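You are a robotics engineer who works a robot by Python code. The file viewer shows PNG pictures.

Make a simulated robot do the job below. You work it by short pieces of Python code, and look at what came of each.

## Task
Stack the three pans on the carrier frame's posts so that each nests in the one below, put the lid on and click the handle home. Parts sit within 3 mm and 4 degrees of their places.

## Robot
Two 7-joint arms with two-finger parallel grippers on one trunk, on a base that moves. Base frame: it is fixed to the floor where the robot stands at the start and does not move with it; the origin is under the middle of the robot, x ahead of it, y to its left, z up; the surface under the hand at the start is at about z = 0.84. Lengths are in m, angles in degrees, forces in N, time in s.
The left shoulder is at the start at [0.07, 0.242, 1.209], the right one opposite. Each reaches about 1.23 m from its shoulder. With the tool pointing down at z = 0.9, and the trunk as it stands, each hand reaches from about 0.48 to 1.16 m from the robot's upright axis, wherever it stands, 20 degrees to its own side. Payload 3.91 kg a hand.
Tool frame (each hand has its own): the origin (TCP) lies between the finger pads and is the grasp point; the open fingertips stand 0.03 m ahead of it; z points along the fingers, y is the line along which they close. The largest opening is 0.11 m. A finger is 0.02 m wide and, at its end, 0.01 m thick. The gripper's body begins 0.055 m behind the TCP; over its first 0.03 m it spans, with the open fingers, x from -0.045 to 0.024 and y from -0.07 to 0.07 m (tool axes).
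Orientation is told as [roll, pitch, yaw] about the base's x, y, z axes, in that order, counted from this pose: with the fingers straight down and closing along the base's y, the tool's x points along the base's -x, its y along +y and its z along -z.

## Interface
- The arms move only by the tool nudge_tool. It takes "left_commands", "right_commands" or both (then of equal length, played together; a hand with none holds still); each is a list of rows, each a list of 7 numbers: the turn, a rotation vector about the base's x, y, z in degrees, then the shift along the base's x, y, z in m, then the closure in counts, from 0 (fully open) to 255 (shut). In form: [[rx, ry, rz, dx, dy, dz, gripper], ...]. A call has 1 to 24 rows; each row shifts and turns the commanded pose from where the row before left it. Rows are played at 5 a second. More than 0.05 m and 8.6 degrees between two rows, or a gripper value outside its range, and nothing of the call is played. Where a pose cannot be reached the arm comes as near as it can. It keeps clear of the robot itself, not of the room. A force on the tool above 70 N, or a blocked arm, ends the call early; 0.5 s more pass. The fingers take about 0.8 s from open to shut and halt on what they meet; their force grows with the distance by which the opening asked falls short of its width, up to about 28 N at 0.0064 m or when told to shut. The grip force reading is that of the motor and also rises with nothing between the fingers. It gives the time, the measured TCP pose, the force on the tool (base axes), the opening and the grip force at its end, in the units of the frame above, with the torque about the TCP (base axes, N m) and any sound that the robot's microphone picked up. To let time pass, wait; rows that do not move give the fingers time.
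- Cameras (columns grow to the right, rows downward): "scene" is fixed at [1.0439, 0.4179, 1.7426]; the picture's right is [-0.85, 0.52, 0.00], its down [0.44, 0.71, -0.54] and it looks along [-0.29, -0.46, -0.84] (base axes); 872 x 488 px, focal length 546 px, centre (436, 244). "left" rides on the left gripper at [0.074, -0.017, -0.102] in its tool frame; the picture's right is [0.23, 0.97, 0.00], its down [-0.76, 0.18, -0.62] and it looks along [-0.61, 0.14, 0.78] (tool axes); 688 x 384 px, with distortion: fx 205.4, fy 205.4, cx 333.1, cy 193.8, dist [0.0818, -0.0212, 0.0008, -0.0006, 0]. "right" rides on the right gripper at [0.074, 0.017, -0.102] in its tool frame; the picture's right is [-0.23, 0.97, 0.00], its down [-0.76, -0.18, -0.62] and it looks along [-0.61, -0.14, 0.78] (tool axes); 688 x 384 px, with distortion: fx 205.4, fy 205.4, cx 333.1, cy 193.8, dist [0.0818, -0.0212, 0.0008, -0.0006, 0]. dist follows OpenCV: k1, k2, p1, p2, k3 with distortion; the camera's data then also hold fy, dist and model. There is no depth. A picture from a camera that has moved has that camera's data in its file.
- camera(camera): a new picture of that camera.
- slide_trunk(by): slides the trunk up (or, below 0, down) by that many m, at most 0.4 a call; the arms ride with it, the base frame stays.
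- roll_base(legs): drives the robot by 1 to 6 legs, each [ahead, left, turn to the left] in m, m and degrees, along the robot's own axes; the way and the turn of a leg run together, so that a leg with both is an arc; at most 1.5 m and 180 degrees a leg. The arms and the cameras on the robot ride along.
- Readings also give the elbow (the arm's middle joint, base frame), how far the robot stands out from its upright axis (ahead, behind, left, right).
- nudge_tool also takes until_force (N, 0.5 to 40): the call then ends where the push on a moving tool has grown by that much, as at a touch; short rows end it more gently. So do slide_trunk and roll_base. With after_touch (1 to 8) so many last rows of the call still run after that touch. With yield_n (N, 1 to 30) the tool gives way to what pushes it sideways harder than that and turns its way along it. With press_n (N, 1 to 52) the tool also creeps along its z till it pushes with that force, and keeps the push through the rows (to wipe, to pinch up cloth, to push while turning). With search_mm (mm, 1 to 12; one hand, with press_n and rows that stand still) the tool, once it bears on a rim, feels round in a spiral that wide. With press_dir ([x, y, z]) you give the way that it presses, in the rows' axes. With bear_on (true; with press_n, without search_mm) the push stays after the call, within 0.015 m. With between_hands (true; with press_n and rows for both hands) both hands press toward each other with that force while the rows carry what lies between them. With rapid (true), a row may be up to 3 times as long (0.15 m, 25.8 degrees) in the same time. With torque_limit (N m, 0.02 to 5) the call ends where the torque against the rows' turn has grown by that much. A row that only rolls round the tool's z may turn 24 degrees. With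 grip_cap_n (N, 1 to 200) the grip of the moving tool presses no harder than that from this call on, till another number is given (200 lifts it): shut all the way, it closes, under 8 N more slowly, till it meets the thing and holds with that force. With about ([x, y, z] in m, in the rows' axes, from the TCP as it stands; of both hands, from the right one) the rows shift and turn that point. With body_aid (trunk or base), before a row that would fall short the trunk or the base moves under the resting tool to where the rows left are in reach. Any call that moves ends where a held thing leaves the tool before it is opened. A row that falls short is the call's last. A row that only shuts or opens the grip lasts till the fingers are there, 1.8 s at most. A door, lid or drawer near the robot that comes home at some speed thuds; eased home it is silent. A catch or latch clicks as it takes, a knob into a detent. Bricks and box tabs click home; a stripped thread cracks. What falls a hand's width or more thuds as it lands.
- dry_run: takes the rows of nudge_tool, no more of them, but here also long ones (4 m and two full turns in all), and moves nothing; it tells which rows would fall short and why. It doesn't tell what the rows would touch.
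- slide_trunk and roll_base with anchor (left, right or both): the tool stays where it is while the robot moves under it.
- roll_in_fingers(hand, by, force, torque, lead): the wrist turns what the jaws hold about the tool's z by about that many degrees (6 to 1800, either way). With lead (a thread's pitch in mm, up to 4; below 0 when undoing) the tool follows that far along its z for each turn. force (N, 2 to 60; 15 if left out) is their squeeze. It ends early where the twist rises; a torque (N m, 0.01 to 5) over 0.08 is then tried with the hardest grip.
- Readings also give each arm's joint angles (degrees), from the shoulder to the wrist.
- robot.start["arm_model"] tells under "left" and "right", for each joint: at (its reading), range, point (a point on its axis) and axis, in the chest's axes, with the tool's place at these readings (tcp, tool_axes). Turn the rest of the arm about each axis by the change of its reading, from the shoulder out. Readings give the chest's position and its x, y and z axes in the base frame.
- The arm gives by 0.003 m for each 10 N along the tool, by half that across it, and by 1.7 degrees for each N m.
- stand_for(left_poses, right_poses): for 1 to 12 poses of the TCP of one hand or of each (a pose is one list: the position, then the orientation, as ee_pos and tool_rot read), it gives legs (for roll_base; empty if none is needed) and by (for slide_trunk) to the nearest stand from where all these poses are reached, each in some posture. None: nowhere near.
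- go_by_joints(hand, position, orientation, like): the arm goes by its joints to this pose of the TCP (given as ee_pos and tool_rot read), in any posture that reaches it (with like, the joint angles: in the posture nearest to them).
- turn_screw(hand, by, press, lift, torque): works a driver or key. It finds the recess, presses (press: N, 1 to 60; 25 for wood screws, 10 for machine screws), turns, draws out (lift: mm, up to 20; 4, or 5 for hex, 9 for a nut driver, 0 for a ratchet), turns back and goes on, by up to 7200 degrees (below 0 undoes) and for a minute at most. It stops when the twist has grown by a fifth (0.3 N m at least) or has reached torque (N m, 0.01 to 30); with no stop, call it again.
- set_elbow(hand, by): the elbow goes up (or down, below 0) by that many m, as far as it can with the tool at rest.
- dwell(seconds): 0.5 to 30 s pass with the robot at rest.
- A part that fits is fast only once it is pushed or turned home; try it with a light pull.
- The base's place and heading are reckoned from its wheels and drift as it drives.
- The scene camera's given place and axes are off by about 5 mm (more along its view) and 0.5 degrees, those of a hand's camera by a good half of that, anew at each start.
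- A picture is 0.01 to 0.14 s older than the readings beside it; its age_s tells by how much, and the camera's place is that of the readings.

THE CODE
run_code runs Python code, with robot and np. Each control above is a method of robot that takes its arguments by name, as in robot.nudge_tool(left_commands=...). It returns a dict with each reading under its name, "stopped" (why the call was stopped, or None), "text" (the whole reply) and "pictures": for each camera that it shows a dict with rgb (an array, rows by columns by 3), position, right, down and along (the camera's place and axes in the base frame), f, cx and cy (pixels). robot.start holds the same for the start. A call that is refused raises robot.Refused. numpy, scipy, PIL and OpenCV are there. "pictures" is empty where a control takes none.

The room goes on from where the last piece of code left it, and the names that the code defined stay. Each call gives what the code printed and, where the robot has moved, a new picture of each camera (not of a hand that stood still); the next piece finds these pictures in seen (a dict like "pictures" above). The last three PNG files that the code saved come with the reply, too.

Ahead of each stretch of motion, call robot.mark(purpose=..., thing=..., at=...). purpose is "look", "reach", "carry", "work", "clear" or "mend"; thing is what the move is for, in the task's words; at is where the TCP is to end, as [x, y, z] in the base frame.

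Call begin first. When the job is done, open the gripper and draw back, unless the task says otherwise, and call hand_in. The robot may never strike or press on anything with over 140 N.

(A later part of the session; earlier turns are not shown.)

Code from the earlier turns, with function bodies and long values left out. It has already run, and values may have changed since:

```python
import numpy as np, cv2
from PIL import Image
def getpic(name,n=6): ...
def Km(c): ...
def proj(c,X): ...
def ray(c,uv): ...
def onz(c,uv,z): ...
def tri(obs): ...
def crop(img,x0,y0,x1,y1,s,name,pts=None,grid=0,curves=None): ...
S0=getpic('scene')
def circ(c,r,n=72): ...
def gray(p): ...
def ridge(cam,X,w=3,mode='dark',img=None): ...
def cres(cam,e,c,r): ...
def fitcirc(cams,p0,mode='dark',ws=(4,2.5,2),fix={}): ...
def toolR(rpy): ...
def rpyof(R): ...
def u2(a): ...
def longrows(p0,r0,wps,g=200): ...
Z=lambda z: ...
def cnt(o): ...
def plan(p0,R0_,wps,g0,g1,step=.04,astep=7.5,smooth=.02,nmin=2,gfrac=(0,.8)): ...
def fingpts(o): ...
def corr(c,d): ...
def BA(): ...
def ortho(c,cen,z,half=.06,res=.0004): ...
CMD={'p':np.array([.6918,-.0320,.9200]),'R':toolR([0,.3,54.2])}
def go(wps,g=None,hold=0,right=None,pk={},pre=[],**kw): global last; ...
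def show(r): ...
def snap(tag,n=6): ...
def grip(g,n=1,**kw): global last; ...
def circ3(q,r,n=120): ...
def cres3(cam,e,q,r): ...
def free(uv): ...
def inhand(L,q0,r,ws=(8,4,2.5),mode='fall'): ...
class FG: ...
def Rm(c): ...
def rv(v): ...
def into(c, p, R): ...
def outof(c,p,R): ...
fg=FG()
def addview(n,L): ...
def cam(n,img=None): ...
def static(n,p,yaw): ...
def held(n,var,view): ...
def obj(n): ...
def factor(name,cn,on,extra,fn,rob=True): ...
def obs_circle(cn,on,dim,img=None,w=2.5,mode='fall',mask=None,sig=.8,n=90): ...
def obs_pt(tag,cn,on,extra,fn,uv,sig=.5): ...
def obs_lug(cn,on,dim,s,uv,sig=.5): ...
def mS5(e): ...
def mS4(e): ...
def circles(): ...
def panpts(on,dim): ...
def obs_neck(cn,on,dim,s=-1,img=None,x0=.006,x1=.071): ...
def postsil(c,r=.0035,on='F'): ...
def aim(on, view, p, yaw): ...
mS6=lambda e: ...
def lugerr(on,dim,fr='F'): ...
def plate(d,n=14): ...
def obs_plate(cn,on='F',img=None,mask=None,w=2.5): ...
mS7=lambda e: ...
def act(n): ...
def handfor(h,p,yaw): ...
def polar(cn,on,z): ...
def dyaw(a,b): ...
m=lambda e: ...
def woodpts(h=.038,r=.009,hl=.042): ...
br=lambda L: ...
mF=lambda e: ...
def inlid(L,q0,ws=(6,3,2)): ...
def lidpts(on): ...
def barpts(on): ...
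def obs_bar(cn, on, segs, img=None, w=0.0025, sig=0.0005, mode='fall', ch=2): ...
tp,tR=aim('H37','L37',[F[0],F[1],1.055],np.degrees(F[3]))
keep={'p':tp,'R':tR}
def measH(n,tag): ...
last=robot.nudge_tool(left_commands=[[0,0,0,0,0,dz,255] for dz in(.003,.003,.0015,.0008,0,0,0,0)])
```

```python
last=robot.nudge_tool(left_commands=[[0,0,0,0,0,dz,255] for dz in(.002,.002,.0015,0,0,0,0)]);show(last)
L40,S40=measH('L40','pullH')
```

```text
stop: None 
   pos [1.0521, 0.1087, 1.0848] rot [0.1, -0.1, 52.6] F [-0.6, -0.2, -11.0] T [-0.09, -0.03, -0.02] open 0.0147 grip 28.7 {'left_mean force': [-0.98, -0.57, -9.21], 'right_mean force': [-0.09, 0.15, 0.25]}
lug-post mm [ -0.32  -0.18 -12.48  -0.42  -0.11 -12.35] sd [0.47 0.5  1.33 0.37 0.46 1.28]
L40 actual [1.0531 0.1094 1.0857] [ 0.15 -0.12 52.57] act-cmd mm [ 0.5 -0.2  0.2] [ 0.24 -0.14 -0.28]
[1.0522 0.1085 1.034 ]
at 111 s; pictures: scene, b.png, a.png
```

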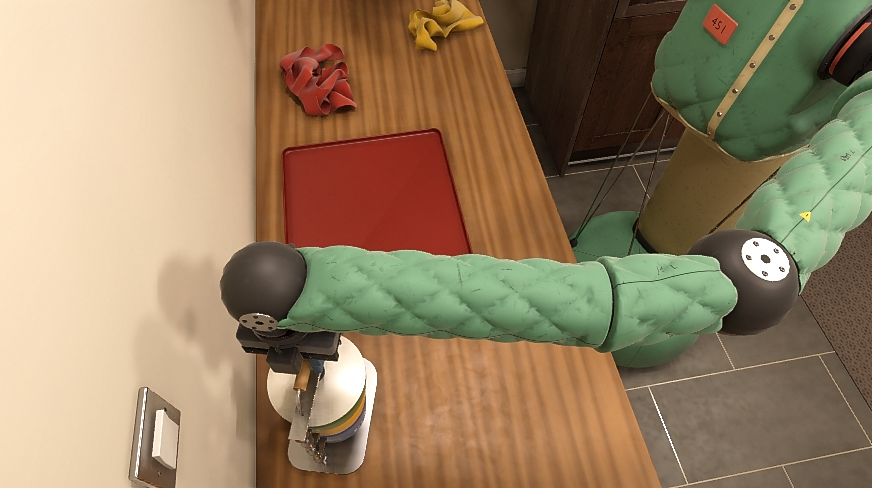

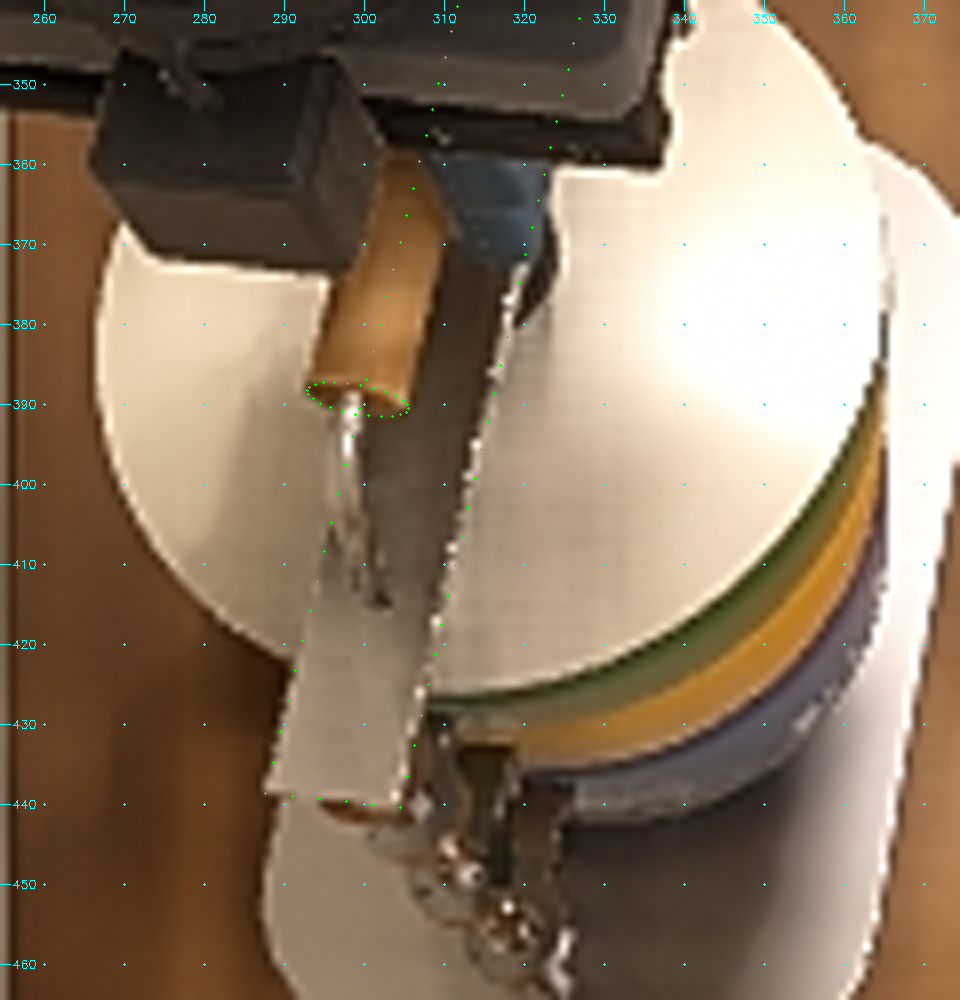

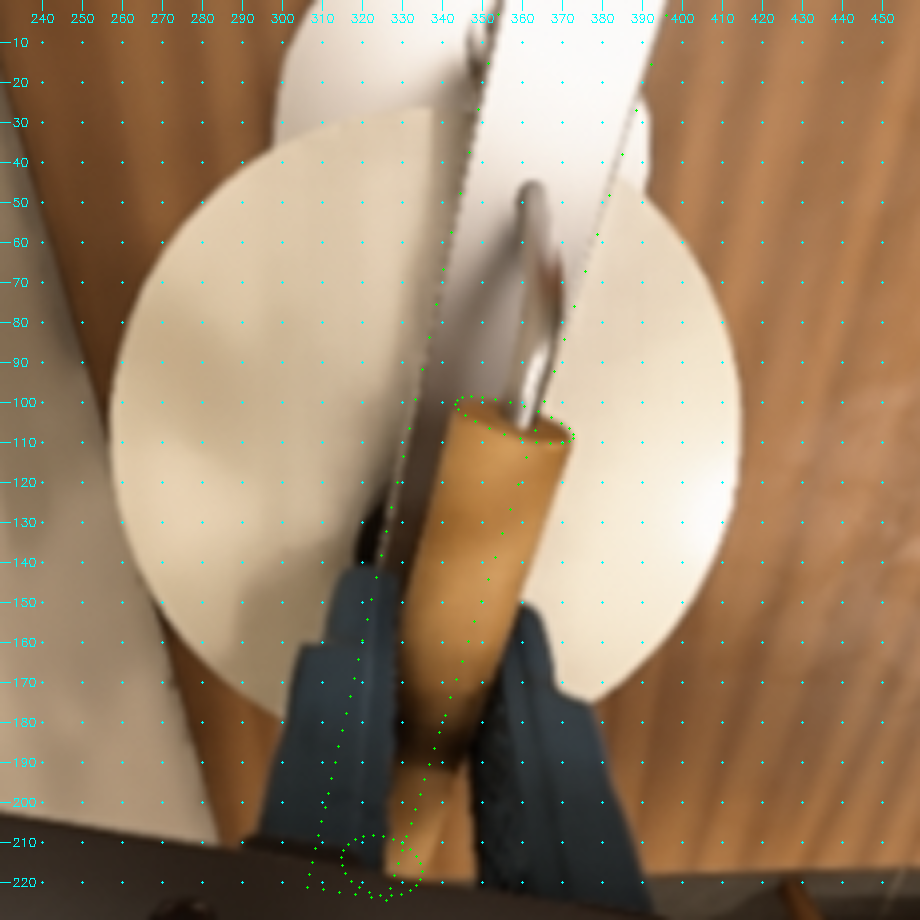

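```python
CMD['p']=np.array([keep['p'][0],keep['p'][1],1.087]);CMD['R']=keep['R']
pre=[[0,0,0,0,0,-.0035,255],[0,0,0,0,0,0,cnt(.05)]]
W=[(CMD['p']+Z(.06),CMD['R']),([.80,.17,1.15],[0,0,20])]
d=robot.dry_run(left_commands=pre+plan(CMD['p'],CMD['R'],W,140,140,smooth=.008));print(d['text']);assert 'every row' in d['text']
robot.mark(purpose='clear',thing='handle',at=[.80,.17,1.15])
go(W,g=0,pre=pre,pk=dict(smooth=.008,gfrac=(.5,1)),hold=1)
L41,S41=snap('end')
crop(S41['rgb'],250,290,400,485,6,'b.png',pts=proj(cam('S'),barpts('H40')))
crop(L41['rgb'],150,80,340,230,6,'a.png')
d=np.abs(S41['f32']-S0['f32']).mean(2);Image.fromarray(np.clip(d*3,0,255).astype(np.uint8)).save('c.png')
F=fg.v['F']
for k in('Bs','Ys','Gs','lids'):print(k,np.round((fg.v[k][:2]-F[:2])*1000,1),fg.v[k][2])
```

```text
every row is in reach
13 rows; cmd [0.8  0.17 1.15] [ 0.  0. 20.] stop: None 
   pos [0.7995, 0.1693, 1.1488] rot [0.2, -0.4, 19.8] F [-0.5, 0.7, -0.5] T [-0.01, 0.01, 0.02] open 0.11 grip 0.1 {}
Bs [-0.7 -0.4] 0.9017822076943388
Ys [-0.2 -0.9] 0.9526063988134368
Gs [-0.2 -1.3] 0.9983118087744264
lids [ 0.3 -1.6] 1.0019319152779316
at 114 s; pictures: scene, left, b.png, a.png, c.png
```

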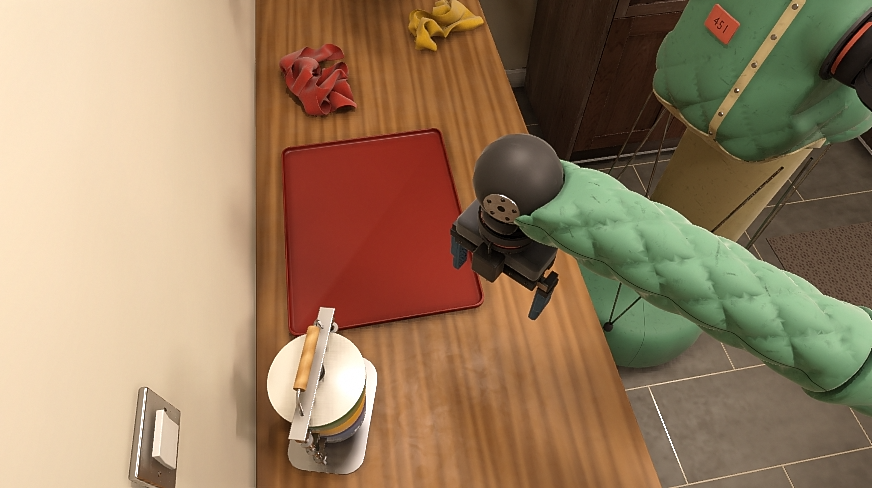

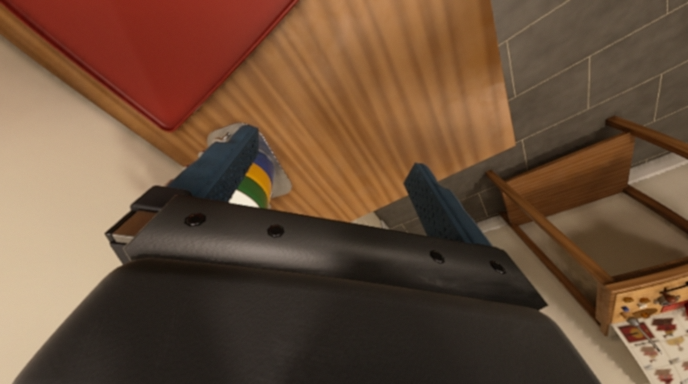

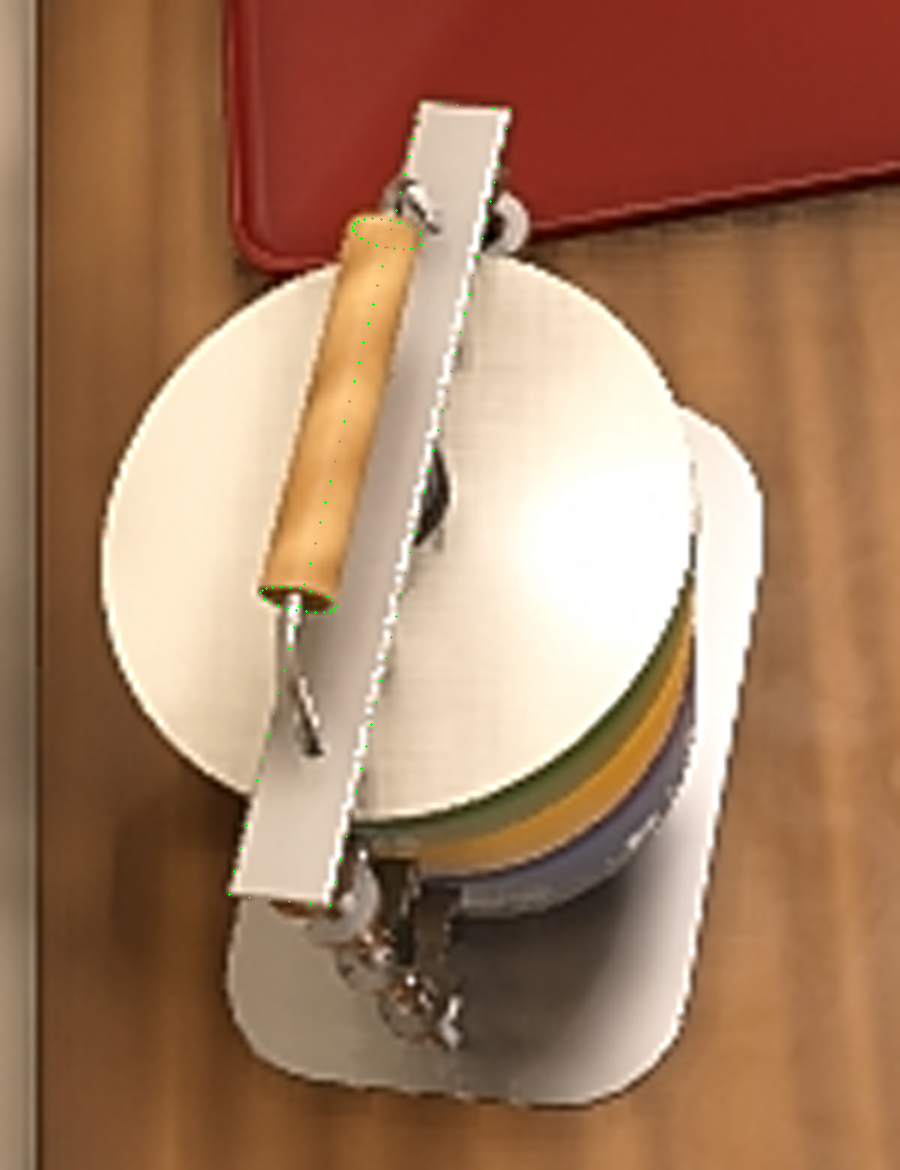

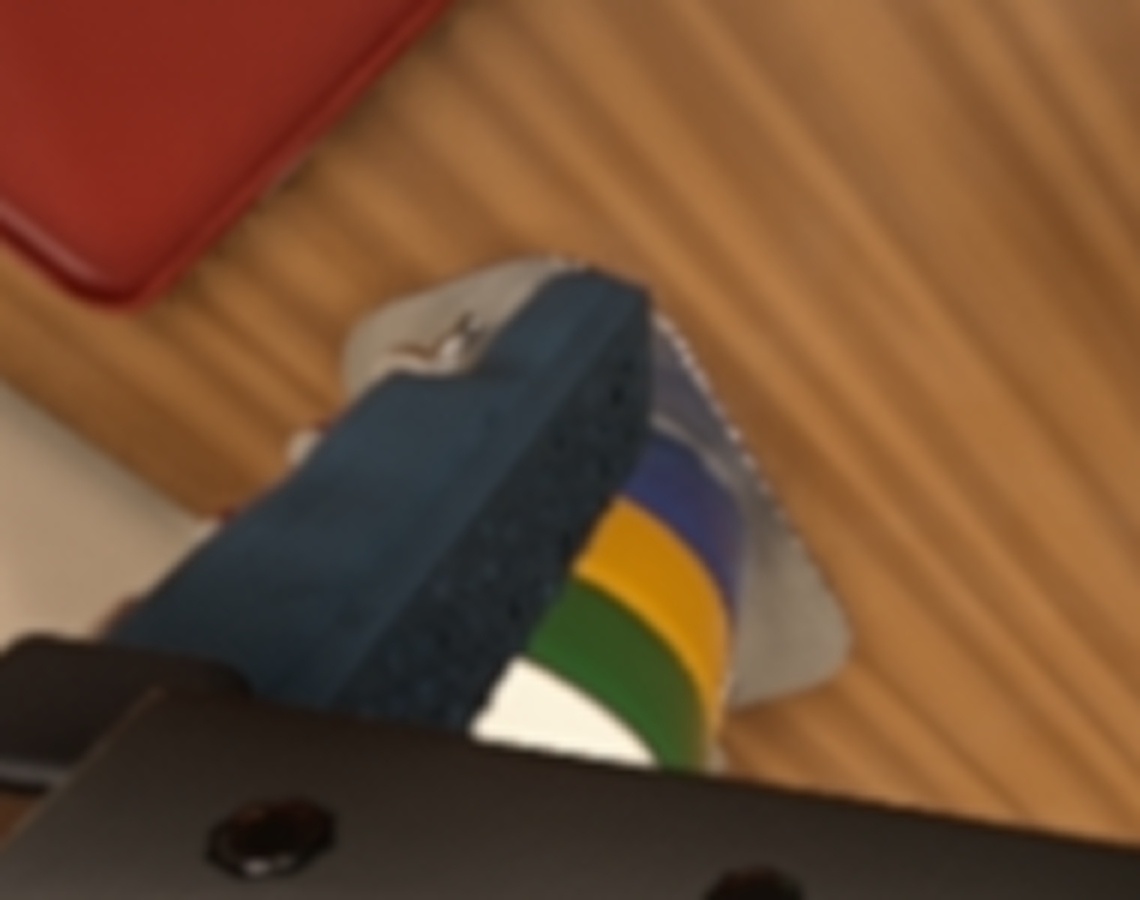

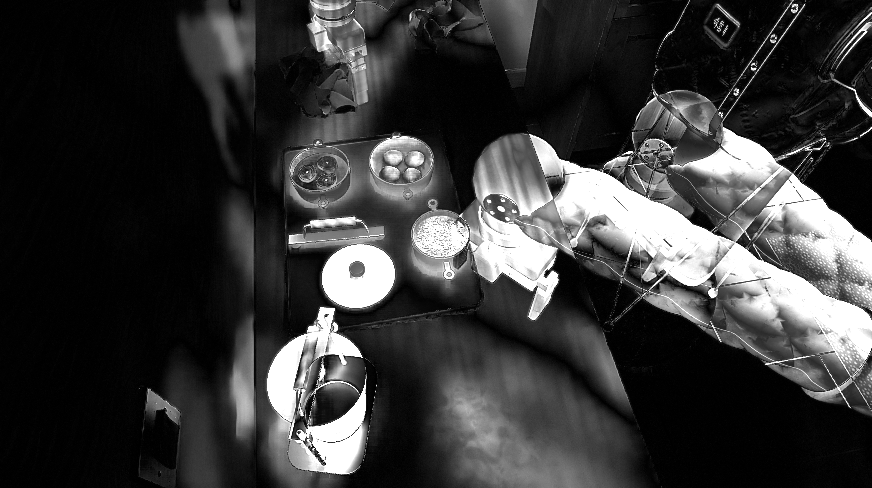

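Request:
hand_in()

```text
Handed in.
```

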